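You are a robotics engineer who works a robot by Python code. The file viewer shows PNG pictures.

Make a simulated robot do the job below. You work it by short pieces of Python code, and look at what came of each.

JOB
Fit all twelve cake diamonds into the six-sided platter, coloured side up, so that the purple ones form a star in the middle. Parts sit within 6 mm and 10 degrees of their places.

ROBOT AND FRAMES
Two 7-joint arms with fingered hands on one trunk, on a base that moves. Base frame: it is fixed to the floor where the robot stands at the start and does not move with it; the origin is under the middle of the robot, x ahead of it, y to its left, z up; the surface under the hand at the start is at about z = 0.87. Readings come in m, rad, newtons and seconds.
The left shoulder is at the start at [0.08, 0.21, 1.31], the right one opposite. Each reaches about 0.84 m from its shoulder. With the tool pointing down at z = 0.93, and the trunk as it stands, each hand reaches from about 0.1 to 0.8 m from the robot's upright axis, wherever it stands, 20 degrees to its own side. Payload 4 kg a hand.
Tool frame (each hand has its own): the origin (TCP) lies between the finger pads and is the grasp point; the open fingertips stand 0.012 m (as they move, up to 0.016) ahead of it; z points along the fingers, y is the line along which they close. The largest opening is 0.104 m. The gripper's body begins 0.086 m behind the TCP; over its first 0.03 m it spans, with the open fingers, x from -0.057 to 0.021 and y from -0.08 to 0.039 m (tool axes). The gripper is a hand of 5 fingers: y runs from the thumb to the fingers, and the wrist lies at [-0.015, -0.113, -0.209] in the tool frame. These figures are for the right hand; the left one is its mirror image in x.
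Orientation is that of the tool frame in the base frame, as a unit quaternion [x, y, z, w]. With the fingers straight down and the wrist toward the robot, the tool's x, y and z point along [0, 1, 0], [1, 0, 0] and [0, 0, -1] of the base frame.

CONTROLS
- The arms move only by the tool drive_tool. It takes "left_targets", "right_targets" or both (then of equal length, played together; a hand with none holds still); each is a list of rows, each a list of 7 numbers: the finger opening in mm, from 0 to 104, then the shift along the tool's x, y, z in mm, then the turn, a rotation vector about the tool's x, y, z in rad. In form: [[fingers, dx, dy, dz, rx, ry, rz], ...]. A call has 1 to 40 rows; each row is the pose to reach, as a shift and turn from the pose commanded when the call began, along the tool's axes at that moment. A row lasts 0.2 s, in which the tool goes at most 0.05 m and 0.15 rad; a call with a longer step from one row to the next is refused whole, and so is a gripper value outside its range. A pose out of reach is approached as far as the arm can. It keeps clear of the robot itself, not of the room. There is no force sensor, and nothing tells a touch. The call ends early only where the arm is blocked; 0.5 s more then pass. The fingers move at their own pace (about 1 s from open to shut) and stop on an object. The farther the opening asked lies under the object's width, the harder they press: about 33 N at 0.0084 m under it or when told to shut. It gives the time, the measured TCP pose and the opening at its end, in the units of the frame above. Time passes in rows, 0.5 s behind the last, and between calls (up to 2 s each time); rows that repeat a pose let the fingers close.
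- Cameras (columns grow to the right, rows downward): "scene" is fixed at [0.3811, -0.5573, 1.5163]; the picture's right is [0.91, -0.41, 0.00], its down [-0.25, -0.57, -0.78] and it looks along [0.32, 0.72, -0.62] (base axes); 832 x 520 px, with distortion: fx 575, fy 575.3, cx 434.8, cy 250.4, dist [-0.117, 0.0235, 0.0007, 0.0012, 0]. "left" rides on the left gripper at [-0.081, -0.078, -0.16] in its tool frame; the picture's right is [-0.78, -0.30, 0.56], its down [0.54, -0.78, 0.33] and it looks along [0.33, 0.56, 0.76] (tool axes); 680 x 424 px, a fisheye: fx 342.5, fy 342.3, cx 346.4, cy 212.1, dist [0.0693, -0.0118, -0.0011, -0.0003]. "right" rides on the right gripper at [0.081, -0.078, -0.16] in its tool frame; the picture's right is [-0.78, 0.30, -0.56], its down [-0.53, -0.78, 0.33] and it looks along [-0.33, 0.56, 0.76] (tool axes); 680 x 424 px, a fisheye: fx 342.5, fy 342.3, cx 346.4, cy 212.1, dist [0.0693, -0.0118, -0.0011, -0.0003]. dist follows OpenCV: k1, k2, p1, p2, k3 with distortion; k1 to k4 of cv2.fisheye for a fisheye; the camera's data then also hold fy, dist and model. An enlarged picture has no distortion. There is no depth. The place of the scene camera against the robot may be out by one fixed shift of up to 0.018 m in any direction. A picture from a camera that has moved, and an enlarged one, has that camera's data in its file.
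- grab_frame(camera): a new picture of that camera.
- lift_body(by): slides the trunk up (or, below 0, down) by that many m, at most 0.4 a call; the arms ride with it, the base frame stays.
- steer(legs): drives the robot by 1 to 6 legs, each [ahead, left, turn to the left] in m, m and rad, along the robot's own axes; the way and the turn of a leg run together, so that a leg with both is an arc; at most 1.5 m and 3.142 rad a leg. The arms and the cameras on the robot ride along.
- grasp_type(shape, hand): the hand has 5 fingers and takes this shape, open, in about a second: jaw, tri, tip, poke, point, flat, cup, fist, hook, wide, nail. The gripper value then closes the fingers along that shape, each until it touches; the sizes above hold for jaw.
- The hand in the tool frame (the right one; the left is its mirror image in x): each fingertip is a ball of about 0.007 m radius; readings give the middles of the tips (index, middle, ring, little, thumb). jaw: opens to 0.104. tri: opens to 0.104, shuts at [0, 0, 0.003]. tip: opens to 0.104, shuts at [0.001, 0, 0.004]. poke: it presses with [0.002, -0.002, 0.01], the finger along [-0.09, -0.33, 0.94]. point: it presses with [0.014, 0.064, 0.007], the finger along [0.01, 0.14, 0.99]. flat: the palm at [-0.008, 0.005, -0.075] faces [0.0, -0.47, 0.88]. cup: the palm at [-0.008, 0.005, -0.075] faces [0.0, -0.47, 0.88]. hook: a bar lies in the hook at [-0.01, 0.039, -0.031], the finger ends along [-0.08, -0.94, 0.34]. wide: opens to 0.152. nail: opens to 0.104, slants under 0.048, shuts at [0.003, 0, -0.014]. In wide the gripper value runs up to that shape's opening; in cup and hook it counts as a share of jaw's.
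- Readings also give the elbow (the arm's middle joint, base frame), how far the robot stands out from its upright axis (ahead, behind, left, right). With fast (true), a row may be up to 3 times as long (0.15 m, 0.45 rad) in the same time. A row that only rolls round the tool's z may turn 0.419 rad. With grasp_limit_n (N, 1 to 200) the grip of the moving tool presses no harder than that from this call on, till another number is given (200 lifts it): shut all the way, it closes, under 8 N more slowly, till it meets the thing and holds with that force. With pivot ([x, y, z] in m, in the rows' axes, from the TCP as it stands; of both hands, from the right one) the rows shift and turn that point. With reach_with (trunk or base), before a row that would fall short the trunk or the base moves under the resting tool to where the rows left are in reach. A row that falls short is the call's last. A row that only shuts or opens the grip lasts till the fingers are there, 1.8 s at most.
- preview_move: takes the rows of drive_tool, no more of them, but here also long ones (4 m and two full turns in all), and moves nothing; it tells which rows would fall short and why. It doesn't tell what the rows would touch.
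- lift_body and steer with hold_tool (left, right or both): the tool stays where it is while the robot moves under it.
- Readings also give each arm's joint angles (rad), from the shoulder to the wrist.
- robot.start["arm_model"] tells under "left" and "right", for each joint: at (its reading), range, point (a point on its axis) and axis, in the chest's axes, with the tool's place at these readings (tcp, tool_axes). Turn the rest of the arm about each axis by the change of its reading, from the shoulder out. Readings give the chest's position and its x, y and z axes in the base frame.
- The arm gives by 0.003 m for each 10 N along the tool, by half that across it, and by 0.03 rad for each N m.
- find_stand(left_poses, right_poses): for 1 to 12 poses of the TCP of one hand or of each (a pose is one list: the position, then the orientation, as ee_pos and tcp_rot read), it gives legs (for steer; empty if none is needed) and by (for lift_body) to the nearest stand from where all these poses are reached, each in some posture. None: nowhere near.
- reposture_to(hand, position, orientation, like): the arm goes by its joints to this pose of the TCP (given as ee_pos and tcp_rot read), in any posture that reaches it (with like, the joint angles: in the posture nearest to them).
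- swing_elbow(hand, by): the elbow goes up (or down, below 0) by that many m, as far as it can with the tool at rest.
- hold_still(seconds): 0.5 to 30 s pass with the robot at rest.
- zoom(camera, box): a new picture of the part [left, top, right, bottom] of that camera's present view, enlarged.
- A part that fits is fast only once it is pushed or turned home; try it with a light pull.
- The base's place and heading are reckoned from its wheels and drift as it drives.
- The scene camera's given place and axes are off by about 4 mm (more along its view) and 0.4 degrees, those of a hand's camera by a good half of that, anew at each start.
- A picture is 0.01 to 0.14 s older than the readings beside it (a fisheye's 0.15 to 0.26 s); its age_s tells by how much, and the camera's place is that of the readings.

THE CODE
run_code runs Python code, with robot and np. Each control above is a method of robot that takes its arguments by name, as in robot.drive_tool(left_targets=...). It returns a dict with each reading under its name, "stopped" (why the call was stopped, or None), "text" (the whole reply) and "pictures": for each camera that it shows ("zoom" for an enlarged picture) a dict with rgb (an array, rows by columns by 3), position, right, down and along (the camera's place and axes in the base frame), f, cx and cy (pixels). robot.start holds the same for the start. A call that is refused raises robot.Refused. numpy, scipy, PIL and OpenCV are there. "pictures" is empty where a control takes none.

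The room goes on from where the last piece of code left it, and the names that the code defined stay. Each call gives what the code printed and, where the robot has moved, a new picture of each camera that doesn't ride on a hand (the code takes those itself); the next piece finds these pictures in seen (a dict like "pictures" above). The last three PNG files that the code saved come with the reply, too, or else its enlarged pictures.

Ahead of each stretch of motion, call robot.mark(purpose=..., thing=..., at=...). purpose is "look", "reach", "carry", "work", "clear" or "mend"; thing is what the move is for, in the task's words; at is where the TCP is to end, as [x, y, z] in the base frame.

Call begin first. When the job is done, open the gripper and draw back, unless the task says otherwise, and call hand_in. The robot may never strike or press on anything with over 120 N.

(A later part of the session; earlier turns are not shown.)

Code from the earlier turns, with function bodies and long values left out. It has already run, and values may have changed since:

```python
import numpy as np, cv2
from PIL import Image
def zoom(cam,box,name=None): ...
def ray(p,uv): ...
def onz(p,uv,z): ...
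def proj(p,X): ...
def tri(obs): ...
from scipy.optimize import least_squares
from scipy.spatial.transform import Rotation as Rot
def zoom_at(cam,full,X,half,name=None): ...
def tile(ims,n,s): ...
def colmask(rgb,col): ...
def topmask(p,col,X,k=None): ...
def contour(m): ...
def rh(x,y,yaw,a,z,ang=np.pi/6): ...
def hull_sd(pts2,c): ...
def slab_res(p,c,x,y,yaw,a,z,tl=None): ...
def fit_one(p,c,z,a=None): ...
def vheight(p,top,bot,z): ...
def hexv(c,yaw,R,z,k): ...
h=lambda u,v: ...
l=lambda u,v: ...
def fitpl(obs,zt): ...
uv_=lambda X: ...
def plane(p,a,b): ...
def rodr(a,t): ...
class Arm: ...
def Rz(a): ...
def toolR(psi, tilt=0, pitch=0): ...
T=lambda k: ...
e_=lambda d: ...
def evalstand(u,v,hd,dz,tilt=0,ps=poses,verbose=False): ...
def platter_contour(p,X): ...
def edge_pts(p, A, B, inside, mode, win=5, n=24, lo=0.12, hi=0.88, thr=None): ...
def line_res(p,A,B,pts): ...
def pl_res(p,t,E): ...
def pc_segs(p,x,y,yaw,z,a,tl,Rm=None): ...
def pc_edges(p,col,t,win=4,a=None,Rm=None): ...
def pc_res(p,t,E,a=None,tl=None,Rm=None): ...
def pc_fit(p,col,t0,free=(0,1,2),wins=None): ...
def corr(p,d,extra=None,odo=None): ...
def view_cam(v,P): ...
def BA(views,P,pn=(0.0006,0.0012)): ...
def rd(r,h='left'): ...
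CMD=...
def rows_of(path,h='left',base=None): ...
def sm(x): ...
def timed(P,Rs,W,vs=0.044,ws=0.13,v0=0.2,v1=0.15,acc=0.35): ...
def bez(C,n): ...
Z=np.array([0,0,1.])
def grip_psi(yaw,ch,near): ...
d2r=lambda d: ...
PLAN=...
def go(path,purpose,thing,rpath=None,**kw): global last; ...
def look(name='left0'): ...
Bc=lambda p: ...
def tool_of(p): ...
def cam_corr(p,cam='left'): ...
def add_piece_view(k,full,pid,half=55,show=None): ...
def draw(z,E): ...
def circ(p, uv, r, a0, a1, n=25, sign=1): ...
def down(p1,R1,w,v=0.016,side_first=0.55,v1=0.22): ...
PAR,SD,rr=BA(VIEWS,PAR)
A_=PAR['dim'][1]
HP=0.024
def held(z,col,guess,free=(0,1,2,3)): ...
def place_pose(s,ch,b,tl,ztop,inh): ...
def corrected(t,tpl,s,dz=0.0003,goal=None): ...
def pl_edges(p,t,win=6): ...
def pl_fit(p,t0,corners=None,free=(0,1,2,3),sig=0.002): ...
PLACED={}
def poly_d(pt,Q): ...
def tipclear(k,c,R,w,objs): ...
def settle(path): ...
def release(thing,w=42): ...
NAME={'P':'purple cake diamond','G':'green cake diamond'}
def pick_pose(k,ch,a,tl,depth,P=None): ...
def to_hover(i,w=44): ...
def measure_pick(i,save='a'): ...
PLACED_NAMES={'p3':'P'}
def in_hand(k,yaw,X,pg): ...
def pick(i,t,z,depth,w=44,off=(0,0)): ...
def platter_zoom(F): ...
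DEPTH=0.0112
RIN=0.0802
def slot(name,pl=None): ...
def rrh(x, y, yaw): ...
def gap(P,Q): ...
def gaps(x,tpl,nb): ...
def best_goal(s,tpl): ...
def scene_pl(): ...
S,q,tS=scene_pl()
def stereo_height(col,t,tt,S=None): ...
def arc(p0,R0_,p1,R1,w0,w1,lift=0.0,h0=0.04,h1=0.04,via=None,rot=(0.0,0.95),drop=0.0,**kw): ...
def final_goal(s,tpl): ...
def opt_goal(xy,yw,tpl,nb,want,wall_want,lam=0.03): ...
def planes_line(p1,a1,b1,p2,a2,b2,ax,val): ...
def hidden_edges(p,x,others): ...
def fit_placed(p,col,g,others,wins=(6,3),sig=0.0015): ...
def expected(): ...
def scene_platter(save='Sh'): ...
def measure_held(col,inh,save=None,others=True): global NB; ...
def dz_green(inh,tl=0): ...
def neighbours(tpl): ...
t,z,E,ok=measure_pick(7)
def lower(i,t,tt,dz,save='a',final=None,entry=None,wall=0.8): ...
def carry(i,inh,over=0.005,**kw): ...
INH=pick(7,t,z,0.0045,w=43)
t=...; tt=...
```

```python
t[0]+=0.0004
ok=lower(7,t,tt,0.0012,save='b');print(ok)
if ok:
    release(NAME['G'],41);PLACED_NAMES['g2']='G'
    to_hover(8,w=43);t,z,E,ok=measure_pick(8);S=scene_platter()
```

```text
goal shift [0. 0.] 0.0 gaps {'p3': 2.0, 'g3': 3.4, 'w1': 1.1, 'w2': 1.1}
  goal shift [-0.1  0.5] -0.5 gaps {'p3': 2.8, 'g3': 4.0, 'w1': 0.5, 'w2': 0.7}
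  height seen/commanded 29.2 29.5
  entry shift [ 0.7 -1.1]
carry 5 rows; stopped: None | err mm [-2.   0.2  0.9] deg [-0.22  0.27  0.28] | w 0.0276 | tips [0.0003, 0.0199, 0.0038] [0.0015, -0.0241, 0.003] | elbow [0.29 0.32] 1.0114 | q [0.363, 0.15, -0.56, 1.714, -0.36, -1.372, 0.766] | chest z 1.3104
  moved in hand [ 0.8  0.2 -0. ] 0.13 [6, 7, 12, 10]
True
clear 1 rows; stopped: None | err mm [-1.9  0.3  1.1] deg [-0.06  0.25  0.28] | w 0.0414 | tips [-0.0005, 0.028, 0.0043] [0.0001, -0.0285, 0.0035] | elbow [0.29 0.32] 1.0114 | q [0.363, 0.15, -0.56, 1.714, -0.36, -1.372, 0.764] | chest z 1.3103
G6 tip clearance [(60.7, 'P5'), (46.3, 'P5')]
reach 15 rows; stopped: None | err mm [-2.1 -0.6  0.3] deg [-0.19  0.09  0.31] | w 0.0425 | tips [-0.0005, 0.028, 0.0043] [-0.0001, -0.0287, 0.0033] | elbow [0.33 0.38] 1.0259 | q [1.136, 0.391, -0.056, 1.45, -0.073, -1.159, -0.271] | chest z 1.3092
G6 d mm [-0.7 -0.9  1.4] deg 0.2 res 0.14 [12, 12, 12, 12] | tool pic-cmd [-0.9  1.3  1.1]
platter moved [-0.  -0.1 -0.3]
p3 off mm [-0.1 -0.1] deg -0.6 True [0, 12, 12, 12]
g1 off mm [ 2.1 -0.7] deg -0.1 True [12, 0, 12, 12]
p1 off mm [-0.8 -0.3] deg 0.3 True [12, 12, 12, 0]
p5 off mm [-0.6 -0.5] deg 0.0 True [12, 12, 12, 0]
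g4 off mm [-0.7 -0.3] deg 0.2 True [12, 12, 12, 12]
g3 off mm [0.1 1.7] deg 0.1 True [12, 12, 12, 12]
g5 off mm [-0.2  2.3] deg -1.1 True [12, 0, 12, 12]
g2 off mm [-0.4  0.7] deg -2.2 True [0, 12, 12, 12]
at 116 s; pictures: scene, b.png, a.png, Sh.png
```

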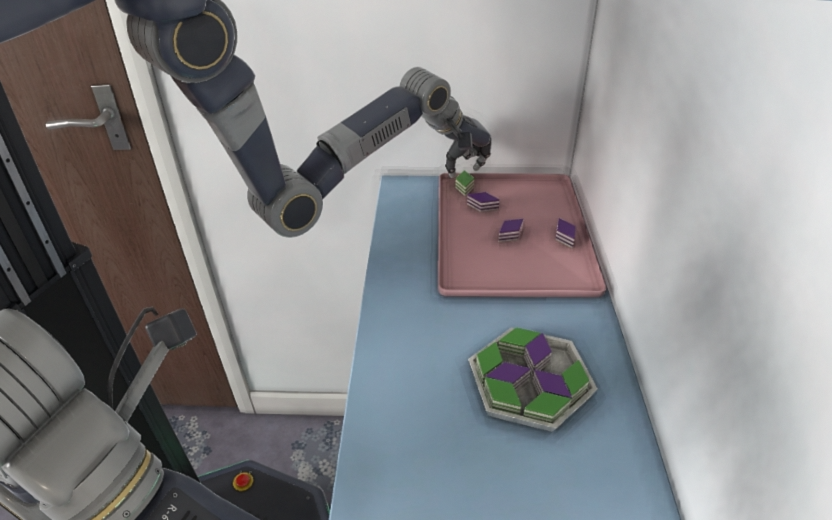

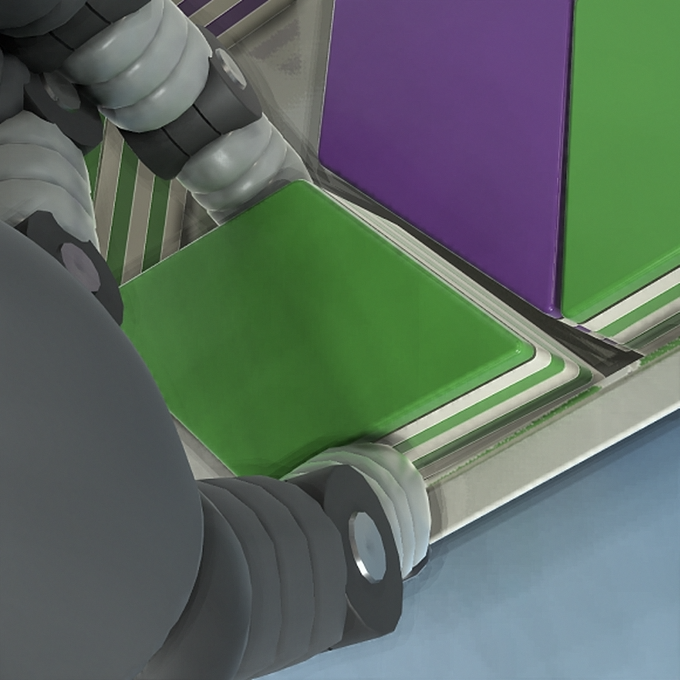

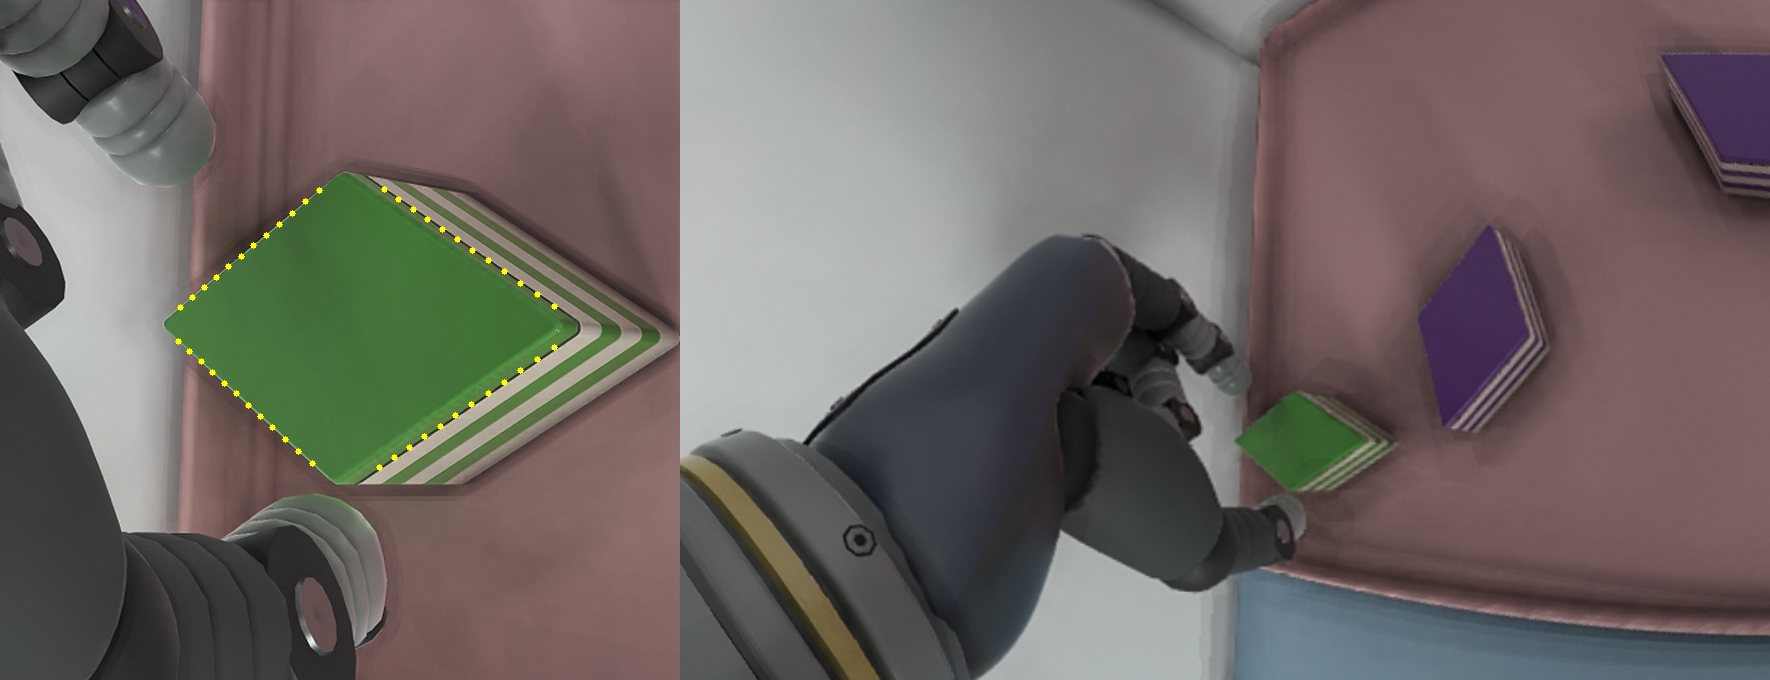

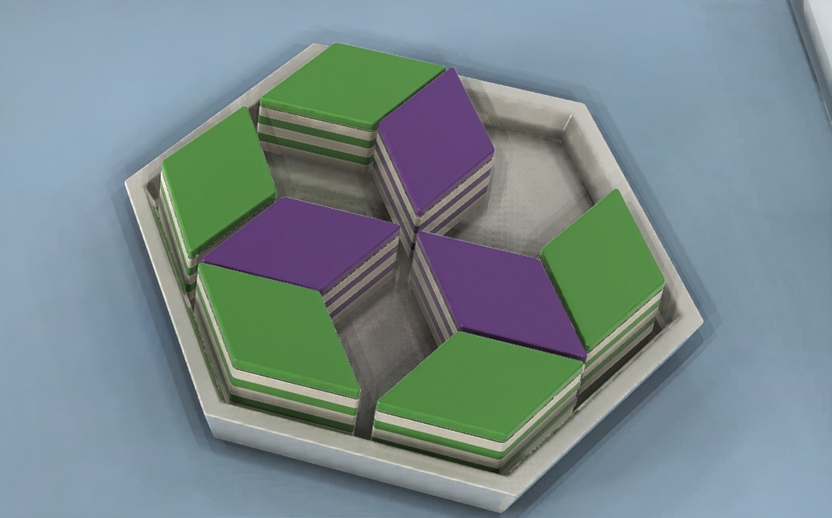

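```python
PLAN[8]=('G6','g0',-1,30,73,5)
INH=pick(8,t,z,0.0045,w=43)
if INH:
    carry(8,INH);t,tt,Zp,E=measure_held('G',INH,'a');print('rel',(t[:2]-slot('g0',tt)[0])*1000)
    Sh=zoom('scene',[460,290,620,425],'Sh');print(dz_green(INH,5))
```

```text
top z 0.8989
reach 5 rows; stopped: None | err mm [-4.4  0.7  0.3] deg [-0.13  0.03 -0.03] | w 0.0425 | tips [-0.0005, 0.028, 0.0043] [-0.0001, -0.0287, 0.0033] | elbow [0.33 0.38] 1.0276 | q [1.18, 0.4, 0.003, 1.379, 0.122, -1.14, -0.34] | chest z 1.3092
reach 1 rows; stopped: None | err mm [-4.2  0.6  0.5] deg [0.03 0.04 0.06] | w 0.0298 | tips [-0.0007, 0.02, 0.0038] [-0.0005, -0.0238, 0.0028] | elbow [0.33 0.38] 1.0276 | q [1.18, 0.4, 0.003, 1.381, 0.122, -1.14, -0.34] | chest z 1.3092
in tool [ 0.8 -2.7 -1.3] turned -0.7 0.38 [6, 6, 12, 9]
carry 18 rows; stopped: None | err mm [-1.2 -0.9 -0.1] deg [0.09 0.21 0.22] | w 0.0283 | tips [-0.0007, 0.02, 0.0038] [0.0, -0.0234, 0.0027] | elbow [0.46 0.24] 1.0885 | q [0.014, 0.826, -0.258, 0.859, -0.442, -1.868, 1.667] | chest z 1.3101
platter d [ 3.  -3.  -0.4  2.8] 0.07 [1, 0, 6, 0, 13, 16] | piece in tool [ 0.2 -1.6 -0.3] 0.21 [4, 7, 12, 11] | bottom over floor 25.2 | tool pic-cmd [-0.8 -0.1 -0.1]
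   p3 off mm [ 1.3 -1.3] deg -0.4 [11, 12, 12, 12]
   p5 off mm [ 0.4 -1.2] deg 0.4 [0, 12, 12, 12]
   g5 off mm [0.1 1.9] deg -0.9 [0, 8, 12, 12]
   g2 off mm [ 1.1 -1.4] deg -1.7 [0, 12, 12, 12]
rel [-2.8254  3.3437]
0.0003
at 123 s; pictures: scene, a.png, Sh.png
```

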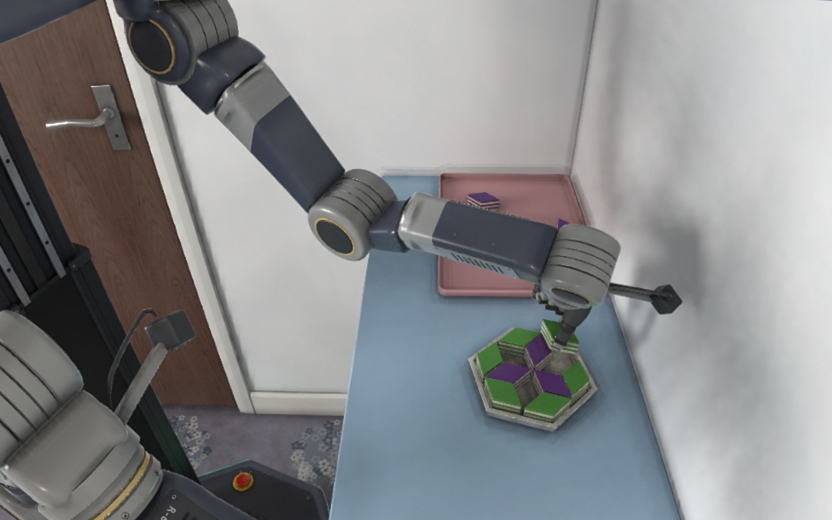

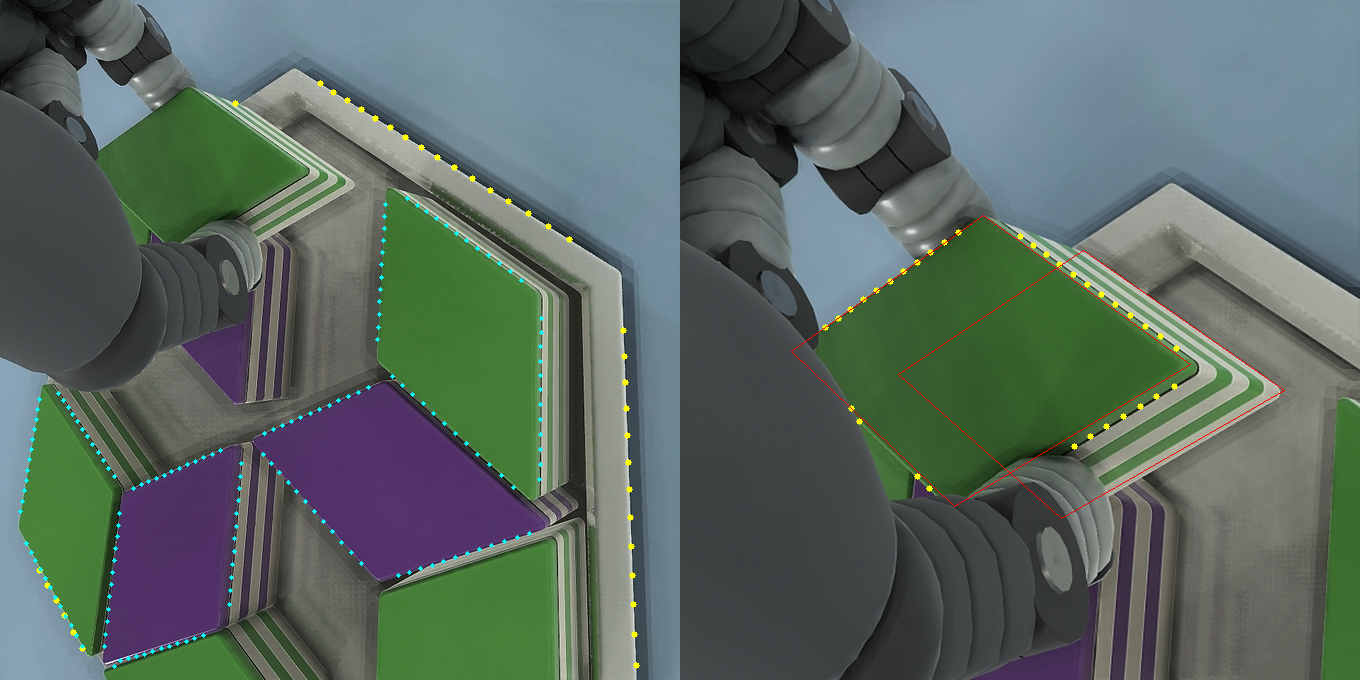

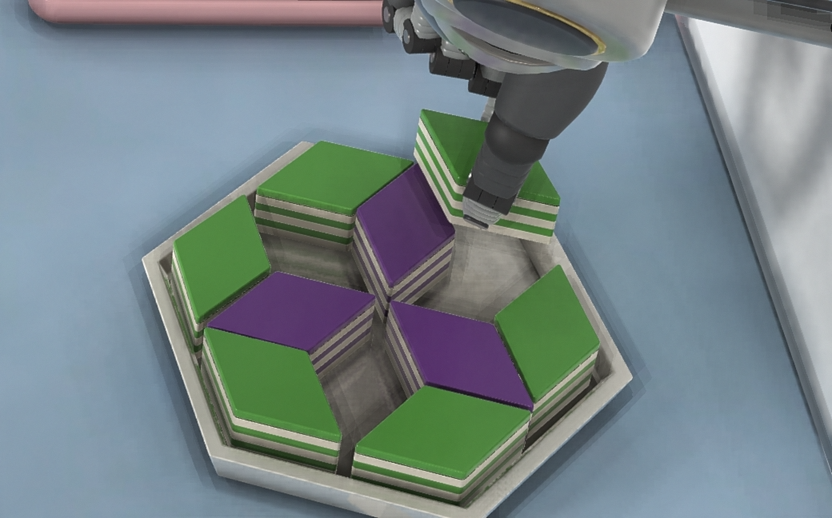

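```python
def assembly(d):
    tpl=PAR['pl']+[d[0],d[1],d[2],d[3],0];c,s_=np.cos(d[2]),np.sin(d[2]);G={}
    for j,P_ in PLACED.items():
        v=P_[:2]-PAR['pl'][:2];G[j]=np.array([tpl[0]+c*v[0]-s_*v[1],tpl[1]+s_*v[0]+c*v[1],P_[2]+d[2],tpl[3]-DEPTH+HP])
    return tpl,G
def register(Zp,d0):
    q=cam_corr(Zp);d=np.array(d0,float)
    for win in (9,5,3):
        tpl,G=assembly(d);E=pl_edges(q,tpl,win);EP={}
        for j in G:
            hid=hidden_edges(q,G[j],[o for i_,o in G.items() if i_!=j])
            EP[j]=[e[:0] if h_ else e for e,h_ in zip(pc_edges(q,PLACED_NAMES[j],G[j],win),hid)]
        def f(x):
            tpl,G=assembly(x);return np.concatenate([pl_res(q,tpl,E)*1.5]+[pc_res(q,G[j],EP[j]) for j in G]+[x/[.003,.003,.01,.003]])
        r=least_squares(f,d,loss='cauchy',f_scale=1.2,x_scale=1e-3);d=r.x
    return assembly(d)[0],np.median(np.abs(r.fun)),len(r.fun),E,EP
def measure_held(col,inh,save=None):
    F=look(None);Zp=platter_zoom(F);Zt=zoom('left',[300,195,430,345])
    t1,E,e=pl_fit(cam_corr(Zp),PAR['pl'],free=(0,1,2,3))
    c=[register(Zp,d0) for d0 in ((t1-PAR['pl'])[:4],np.zeros(4))];tt,e,n,E,EP=min(c,key=lambda a:a[1]/a[2])
    tp,tR=tool_of(Zt);X=tp+tR@inh['p'];d=tR@inh['d']
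    t,E2,e2=pc_fit(cam_corr(Zt),col,[X[0],X[1],np.arctan2(d[1],d[0]),X[2]],wins=(10,5))
    t,E2,e2=pc_fit(cam_corr(Zt),col,t,free=(0,1,2,3),wins=(5,4))
    print('platter d',((tt-PAR['pl'])*1000).round(1)[:4],'rim only',((t1-PAR['pl'])*1000).round(1)[:4],round(e,2),n,'| piece in tool',(tR.T@(t[[0,1,3]]-tp)*1000).round(1),round(e2,2),[len(x) for x in E2],'| bottom over floor',round((t[3]-HP-tt[3]+DEPTH)*1000,1),'| tool pic-cmd',((tp-CMD['left'][0])*1000).round(1))
    global NB;NB={};im0=draw(Zp,E);G=assembly((tt-PAR['pl'])[:4])[1]
    for j in G:
        o,Eo,ok,good=fit_placed(cam_corr(Zp),PLACED_NAMES[j],G[j],[o for i_,o in G.items() if i_!=j],wins=(4,3))
        if ok: NB[j]=o;print('  ',j,'hand-scene mm',((o[:2]-G[j][:2])*1000).round(1),'deg',np.degrees(o[2]-G[j][2]).round(1),good)
        for e_ in EP[j]:
            for u in e_: cv2.circle(im0,tuple(int(a) for a in u.round()),2,(0,255,255),-1)
    if save:
        im=draw(Zt,E2);q=cam_corr(Zt)
        for dz in (0,HP): cv2.polylines(im,[proj(q,rh(t[0],t[1],t[2],A_,t[3]-dz)).round().astype(np.int32)],True,(255,0,0),1)
        Image.fromarray(np.hstack([im0,im])).save(save+'.png')
    return t,tt,Zp,E
t,tt,Zp,E=measure_held('G',INH,'a');print('rel',(t[:2]-slot('g0',tt)[0])*1000,np.degrees((t[2]-slot('g0',tt)[1]+np.pi/2)%np.pi-np.pi/2))
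stereo_height('G',t,tt)
rel=t[[0,1,3]]-tt[[0,1,3]]+PAR['pl'][[0,1,3]]
S=zoom('scene',[515,305,615,367]);im=S['rgb'].copy();q=cam_corr(S,'scene')
for dz in (0,HP): cv2.polylines(im,[proj(q,rh(rel[0],rel[1],t[2],A_,rel[2]-dz)).round().astype(np.int32)],True,(255,0,0),1)
Image.fromarray(im).save('b.png')
```

```text
platter d [ 2.9 -2.6  0.5  0.1] rim only [ 3.  -3.  -0.4  3. ] 0.26 233 | piece in tool [ 0.2 -1.6 -0.3] 0.14 [4, 7, 12, 11] | bottom over floor 27.8 | tool pic-cmd [-0.8 -0.1 -0.1]
   p3 hand-scene mm [ 0.  -0.1] deg 0.4 [10, 12, 12, 12]
   p5 hand-scene mm [-0.1  0.1] deg -0.4 [0, 11, 12, 12]
   g5 hand-scene mm [ 0. -0.] deg 0.0 [12, 12, 12, 12]
   g2 hand-scene mm [0.1 0. ] deg -0.3 [0, 12, 12, 12]
rel [-2.6626  2.9694] 0.43668247395499477
scene-hand mm [1.8 0.7] fit 0.21 [12, 5, 7, 9] -> bottom over floor 29.4
at 123 s; pictures: a.png, b.png
```

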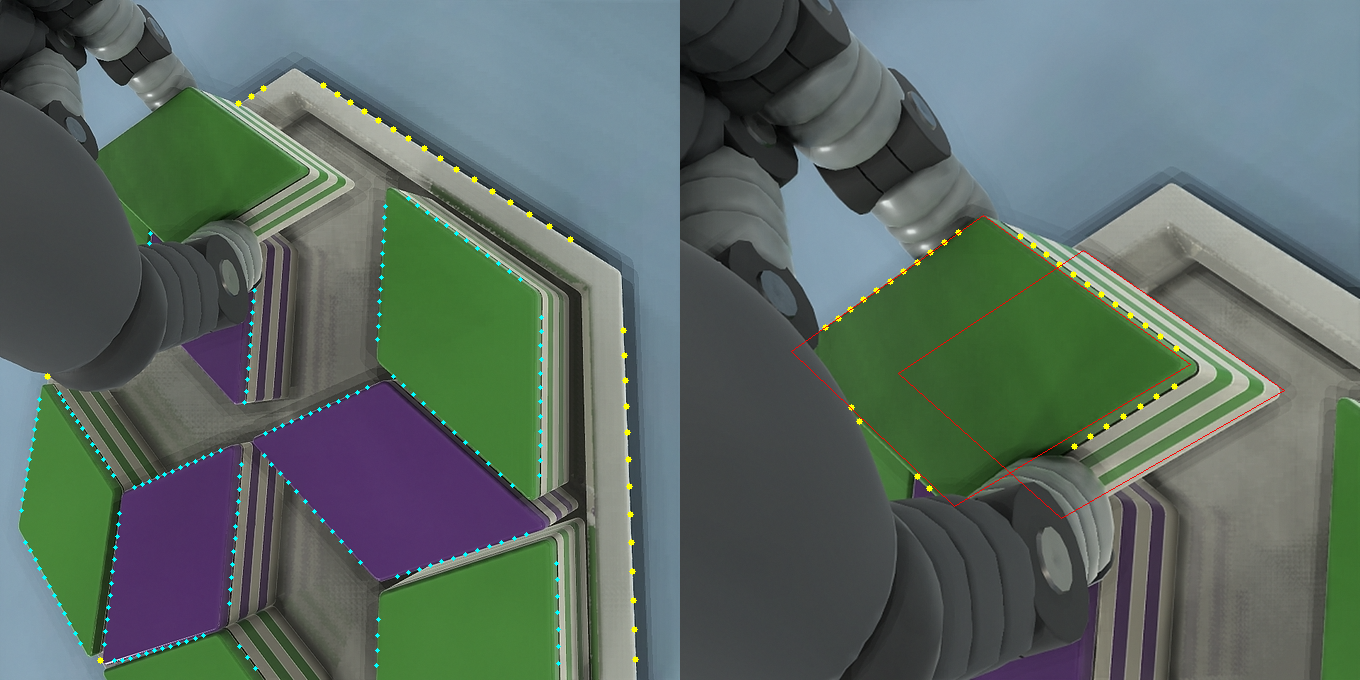

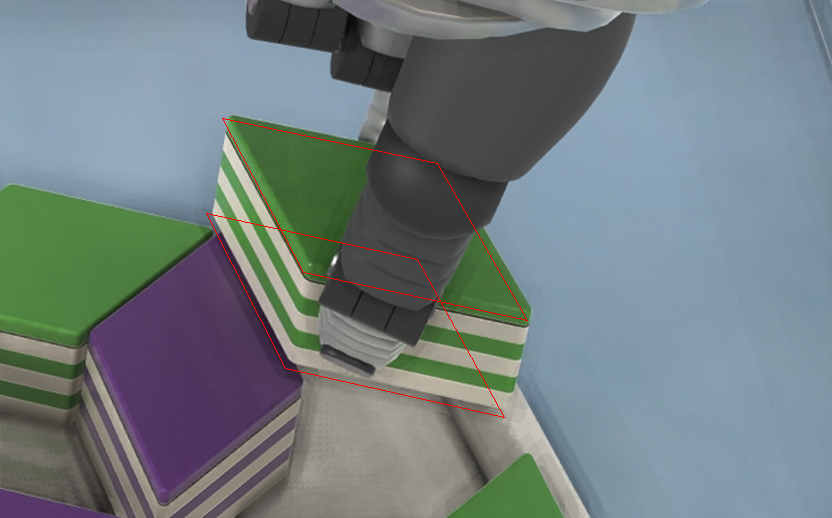

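```python
t[0]+=0.0012;t[1]+=0.0001;t[3]+=0.001
ok=lower(8,t,tt,0.0003,save='b');print(ok)
Sh=zoom('scene',[490,305,620,395],'Sh')
```

```text
goal shift [0. 0.] 0.0 gaps {'g1': 3.0, 'p1': 2.9, 'g5': 3.1, 'w0': 1.1, 'w5': 1.1}
  goal shift [0. 0.] 0.0 gaps {'g1': 3.0, 'p1': 2.9, 'g5': 3.1, 'w0': 1.1, 'w5': 1.1}
  height seen/commanded 28.8 29.5
  entry shift [ 1.7 -3. ]
carry 5 rows; stopped: None | err mm [-3.6 -1.7  0. ] deg [0.18 0.19 0.15] | w 0.028 | tips [-0.0007, 0.02, 0.0038] [0.0009, -0.023, 0.0021] | elbow [0.46 0.24] 1.0887 | q [0.002, 0.82, -0.251, 0.77, -0.435, -1.785, 1.709] | chest z 1.3101
no fit
False
at 125 s; pictures: scene, b.png, Sh.png
```

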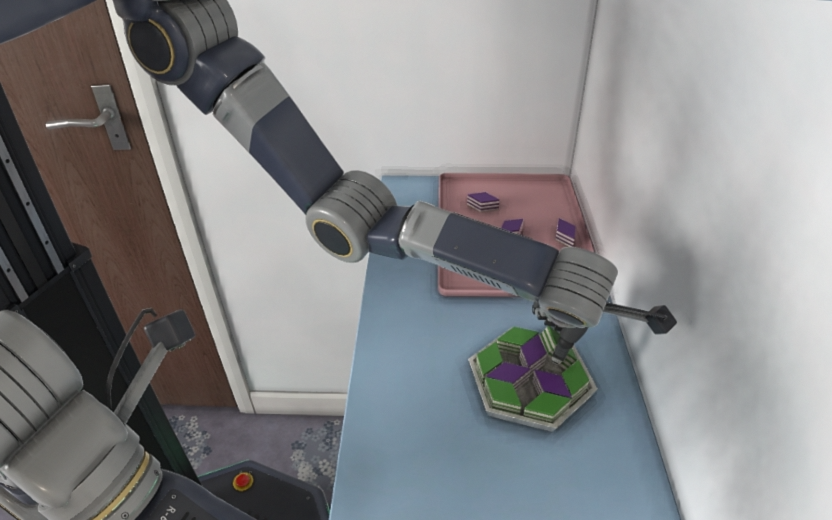

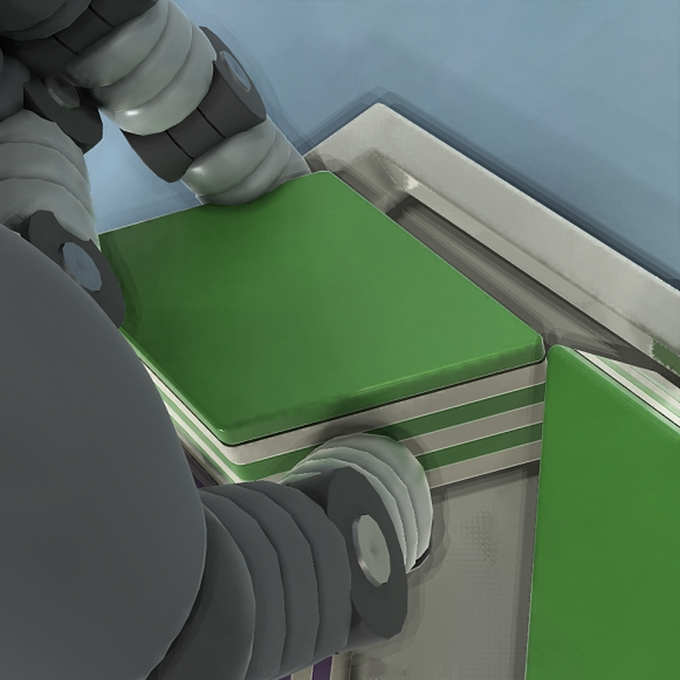

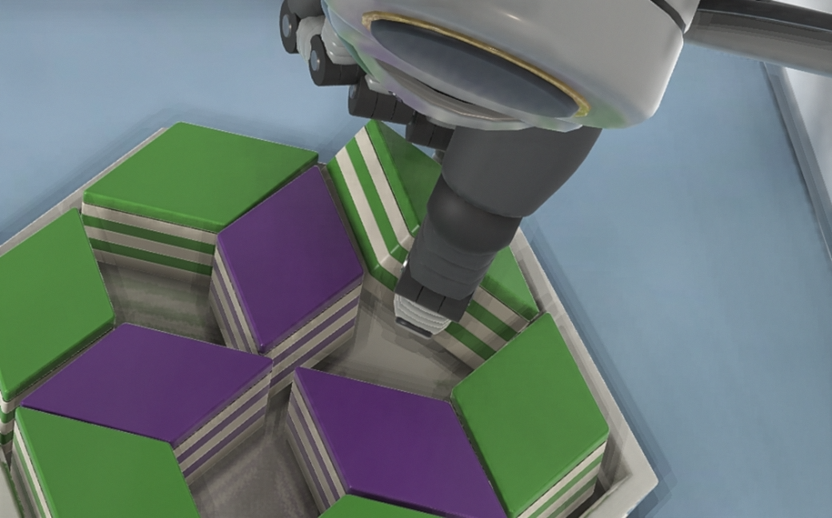

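```python
r=robot.hold_still(seconds=0.5);last=r;print(rd(r)[0]-CMD['left'][0],r['left_fingertips'])
F=look(None);Zp=platter_zoom(F);Zt=zoom('left',[290,195,430,345])
Image.fromarray(np.hstack([Zp['rgb'],Zt['rgb']])).save('a.png')
S=zoom('scene',[490,312,600,382]);Image.fromarray(cv2.resize(S['rgb'],None,fx=2,fy=2,interpolation=cv2.INTER_CUBIC)).save('b.png')
Fr=robot.grab_frame(camera='right')['pictures']['right'];print(proj(Fr,np.r_[PAR['pl'][:2],0.9]))
Image.fromarray(Fr['rgb']).save('c.png')
```

```text
[-0.0035 -0.002   0.0002] [[-0.0007, 0.02, 0.0038], [0.0081, -0.0031, -0.0572], [0.025, -0.0054, -0.0638], [0.0373, -0.0065, -0.0695], [0.0009, -0.023, 0.0021]]
[[8.4356 5.6032]]
at 125 s; pictures: scene, a.png, b.png, c.png
```

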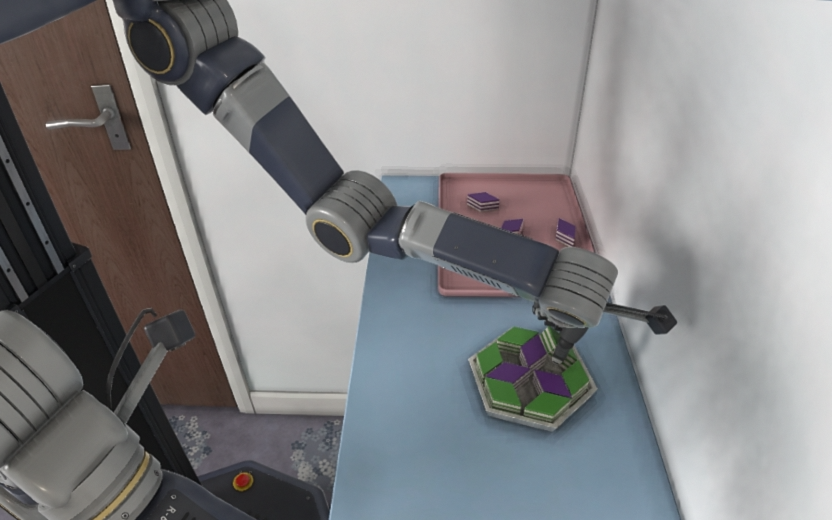

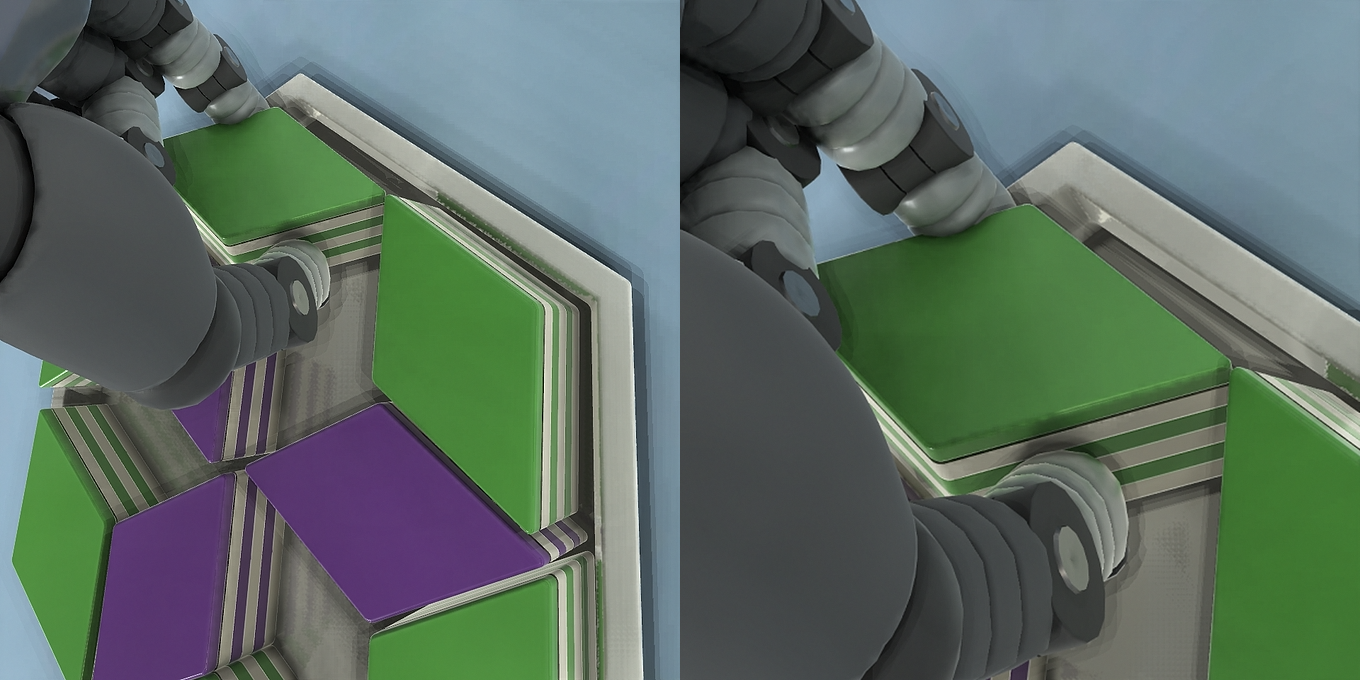

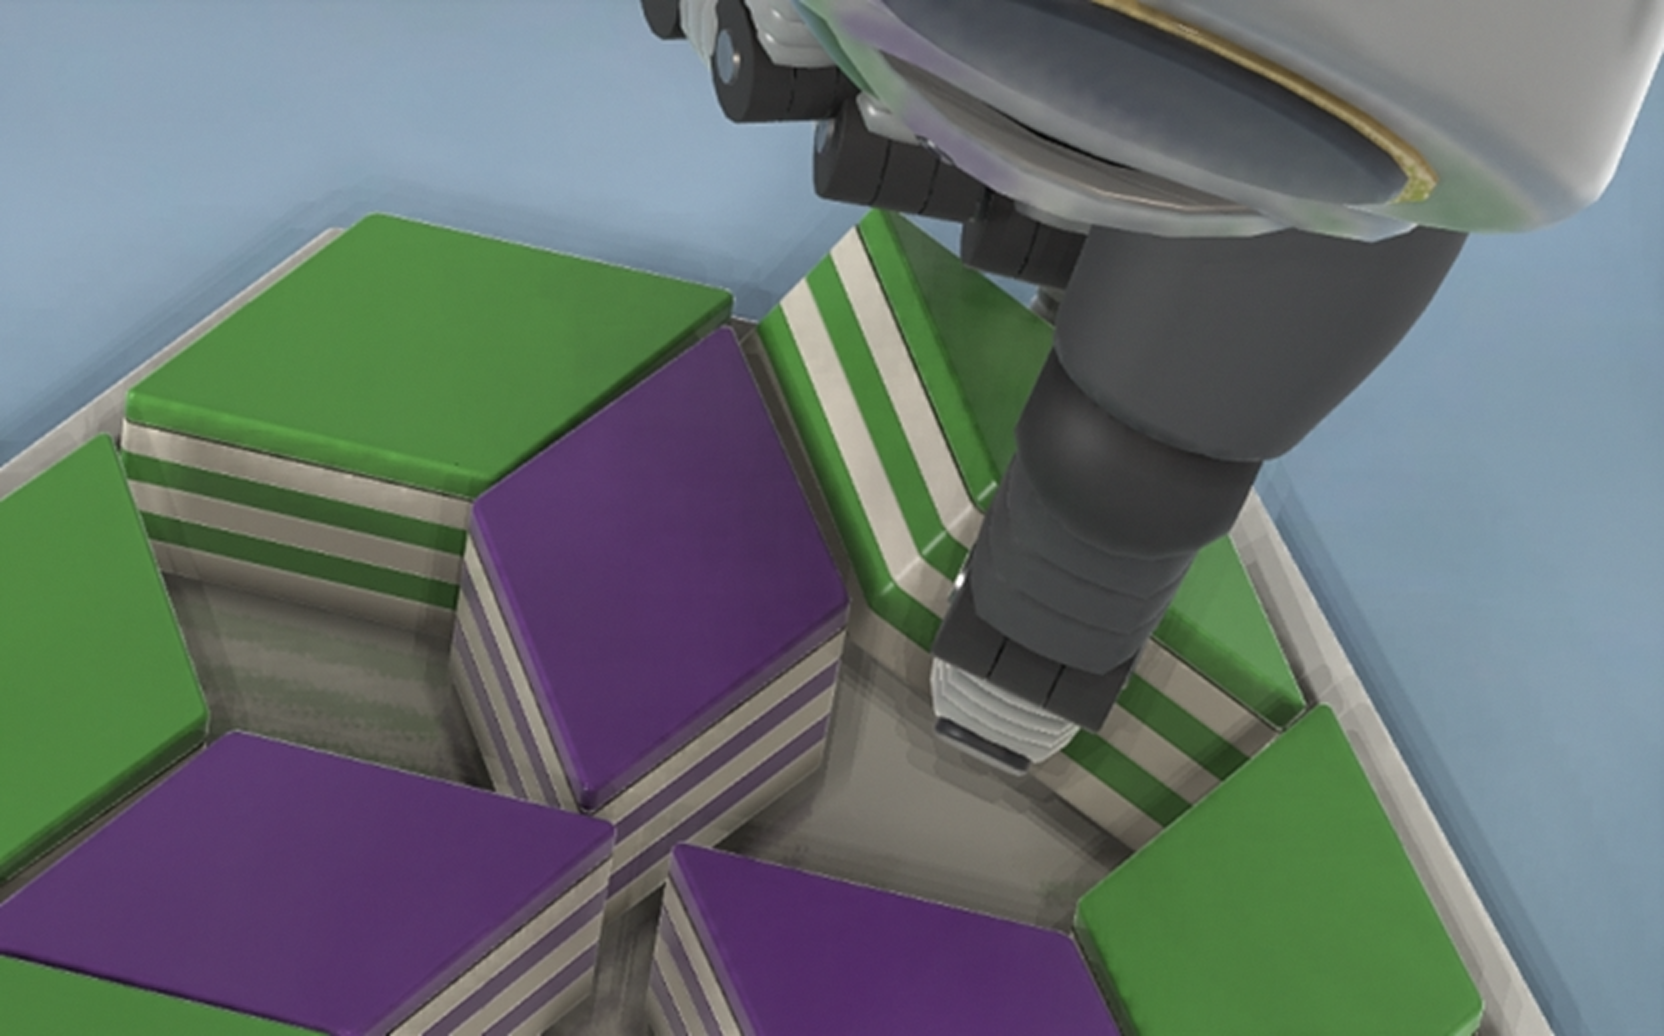

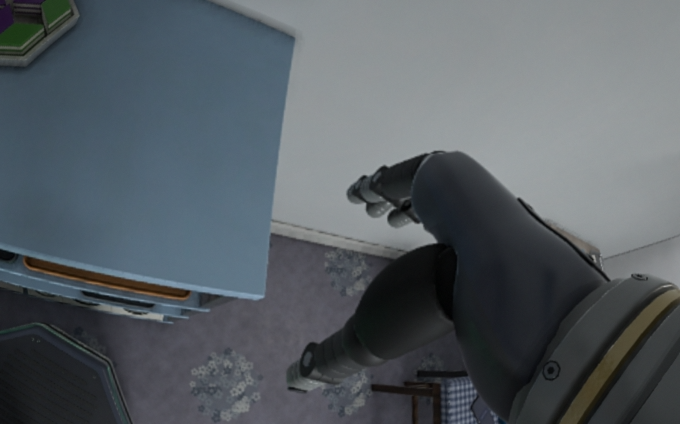

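```python
OLD=dict(PLACED);g0n=PLACED_NAMES.copy()
Sp_=zoom('scene',[463,318,603,432]);q=cam_corr(Sp_,'scene');print('platter',(pl_fit(q,PAR['pl'],free=(0,1,2))[0]-tS)*1000)
qs=cam_corr(S,'scene');ztp=PAR['pl'][3]-DEPTH+HP
W=onz(qs,[h(730,323),h(472,500),h(590,795),h(847,598)],ztp);c=W.mean(0);dd=W[0]-W[2];print('p1 corners',W,c[:2]-slot('p1')[0],np.degrees(np.arctan2(dd[1],dd[0])-slot('p1')[1]))
PLACED['p1']=np.r_[c[:2],np.arctan2(dd[1],dd[0]),ztp]
Sp_=scene_platter(None)
tt,e,n,E,EP=register(Zp,[0.003,-0.003,0,0]);print((tt-PAR['pl'])*1000,e)
qh=cam_corr(Zt);qh['position']=qh['position']-(tt-PAR['pl'])[[0,1,3]]
l_=A_*np.cos(np.pi/6)-0.0008;s_=A_/2
# local frame: +x toward the tip next to g5, +y outward
def body(x): return lambda P:np.array(P)@Rot.from_rotvec(x[3:]).as_matrix().T+x[:3]
obs=[(qh,[l_,0,0],(551,360)),(qh,[0,s_,0],(350,204)),(qh,[0,-s_,0],(252,450)),(qh,[0,-s_,-0.0076],(266,482)),
     (qs,[-l_,0,0],h(880,207)),(qs,[l_,0,0],h(1304,703)),(qs,[0,-s_,0],h(997,478)),(qs,[-l_,0,-0.02],h(757,328)),(qs,[0,-s_,-0.02],h(872,603))]
x0=np.r_[slot('g0')[0],0.905,0,0,PAR['pl'][2]-np.pi/2]
rr=least_squares(lambda x:np.concatenate([proj(p,body(x)([P]))[0]-uv for p,P,uv in obs]),x0,x_scale=[1e-3]*3+[0.03]*3,loss='soft_l1',f_scale=3);xb=rr.x;print(rr.fun.round(1))
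Rb=Rot.from_rotvec(xb[3:]).as_matrix();print('up',Rb[:,2],'tilt',np.degrees(np.arccos(Rb[2,2])),'toward',np.degrees(np.arctan2(Rb[1,2],Rb[0,2])))
R_=CMD['left'][1];print('up in tool',R_.T@Rb[:,2],'thumb-face normal in tool',R_.T@Rb@[0.5,-0.866,0])
loc=np.array([[l_,0,0],[0,s_,0],[-l_,0,0],[0,-s_,0]]);fl=PAR['pl'][3]-DEPTH
for nm,P in (('top',body(xb)(loc)),('bottom',body(xb)(loc-[0,0,HP]))):
    for j,p in enumerate(P): print(nm,['T0','V','T1','A'][j],((p[:2]-PAR['pl'][:2])*1000).round(1),'h',round((p[2]-fl)*1000,1),'wall dist',[round((RIN*0.866-(p[:2]-PAR['pl'][:2])@[np.cos(a),np.sin(a)])*1000,1) for a in (PAR['pl'][2]-np.pi/6,PAR['pl'][2]+np.pi/6)],'p1',round(poly_d(p[:2],rh(*PLACED['p1'][:3],A_,0)),1),'g1',round(poly_d(p[:2],rh(*PLACED['g1'][:3],A_,0)),1))
tp,tR=tool_of(Zt);tp=tp-(tt-PAR['pl'])[[0,1,3]]
for nm,b in(('index',[-0.0031,0.0195,0.0011]),('thumb',[-0.0021,-0.0245,0.0015])): B=tp+tR@b;print(nm,'in piece frame',(Rb.T@(B-xb[:3])*1000).round(1),'h',(B[2]-fl)*1000,(B[:2]-PAR['pl'][:2])*1000)
```

```text
platter [-0.0155 -0.0592 -0.4595  0.      0.    ]
p1 corners [[ 0.7458 -0.0945  0.9005]
 [ 0.7102 -0.1048  0.9005]
 [ 0.7017 -0.1416  0.9005]
 [ 0.7372 -0.1301  0.9005]] [-0.0048  0.0016] -2.2401840256620478
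platter moved [-0.  -0.1 -0.5]
p3 off mm [-0.1 -0.1] deg -0.6 True [0, 12, 12, 12]
g1 off mm [0.1 2. ] deg -0.2 True [12, 0, 12, 12]
p1 off mm [-4.9  1.7] deg -1.8 True [12, 11, 12, 12]
p5 off mm [-0.7 -0.5] deg -0.0 True [12, 12, 12, 0]
g4 off mm [-0.7 -0.3] deg 0.2 True [12, 12, 12, 12]
g3 off mm [0.1 1.7] deg 0.2 True [12, 12, 12, 12]
g5 off mm [-0.2  2.3] deg -1.2 True [12, 0, 12, 12]
g2 off mm [-0.5  0.7] deg -2.0 True [0, 12, 12, 12]
[ 2.6628 -2.9463 -1.3427 -0.2852  0.    ] 0.4130506604583775
[-1.2  1.4 -0.9 -0.4 -1.5 -1.   0.3 -1.2  0.2 -2.3  1.4  1.5  2.   2.3 -0.7  1.1 -0.8  4.3]
up [ 0.5126 -0.1499  0.8454] tilt 32.28443902837006 toward -16.302708350959602
up in tool [-0.411   0.2205 -0.8846] thumb-face normal in tool [-0.0043 -0.9708 -0.2399]
top T0 [ 66.8 -11. ] h 20.8 wall dist [np.float64(1.8), np.float64(34.0)] p1 43.9 g1 69.7
top V [75.6 24.6] h 21.7 wall dist [np.float64(-0.2), np.float64(1.3)] p1 40.7 g1 44.2
top T1 [53.4 47.8] h 39.4 wall dist [np.float64(26.1), np.float64(-1.6)] p1 13.9 g1 12.2
top A [44.6 12.2] h 38.4 wall dist [np.float64(28.0), np.float64(31.0)] p1 13.1 g1 40.6
bottom T0 [54.5 -7.4] h 0.5 wall dist [np.float64(14.5), np.float64(39.3)] p1 32.3 g1 62.3
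bottom V [63.3 28.2] h 1.5 wall dist [np.float64(12.6), np.float64(6.7)] p1 27.9 g1 33.2
bottom T1 [41.1 51.4] h 19.1 wall dist [np.float64(38.9), np.float64(3.7)] p1 1.1 g1 2.4
bottom A [32.2 15.8] h 18.1 wall dist [np.float64(40.8), np.float64(36.4)] p1 0.3 g1 33.2
index in piece frame [-9.5 18.2 -3. ] h 22.263998570128063 [71.6376 33.7478]
thumb in piece frame [ 14.8 -17.1 -13.3] h 22.0660504743867 [42.2049  1.0242]
at 125 s; pictures: 320_zoom.png, 321_zoom.png
```

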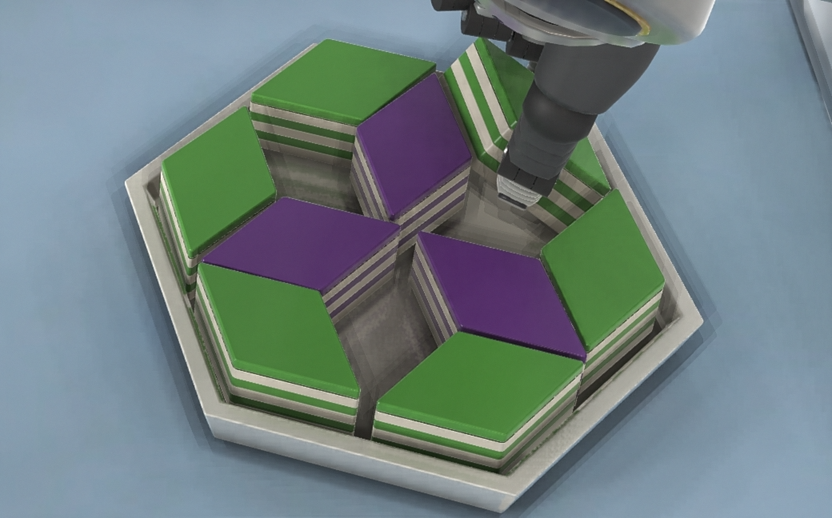

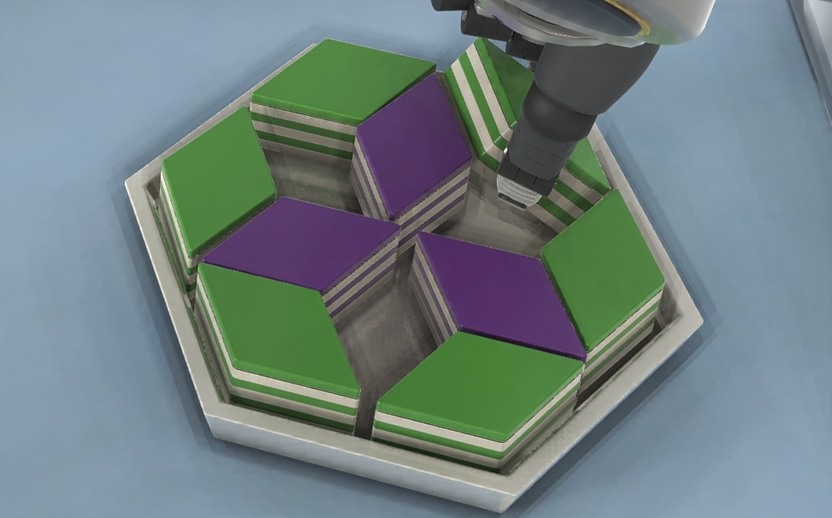

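```python
p,R=CMD['left'];dv=np.array([np.cos(np.radians(-19)),np.sin(np.radians(-19)),0])
path=[(p+dv*a_+Z*b_,R,0) for a_,b_ in ((0.002,0.0012),(0.0055,0.0015),(0.0075,0.001),(0.0078,0.0005))]
r=go(path,'mend',NAME['G'])
F=look(None);Zp=platter_zoom(F);Zt=zoom('left',[290,195,430,345])
Image.fromarray(np.hstack([Zp['rgb'],Zt['rgb']])).save('a.png')
S=zoom('scene',[490,312,600,382]);Image.fromarray(cv2.resize(S['rgb'],None,fx=2,fy=2,interpolation=cv2.INTER_CUBIC)).save('b.png')
```

```text
mend 4 rows; stopped: None | err mm [-2.   0.2  1. ] deg [0.03 0.12 0.15] | w 0.028 | tips [-0.0007, 0.02, 0.0038] [0.0009, -0.023, 0.0021] | elbow [0.47 0.24] 1.0961 | q [0.003, 0.846, -0.25, 0.73, -0.433, -1.766, 1.707] | chest z 1.3101
at 126 s; pictures: scene, a.png, b.png
```

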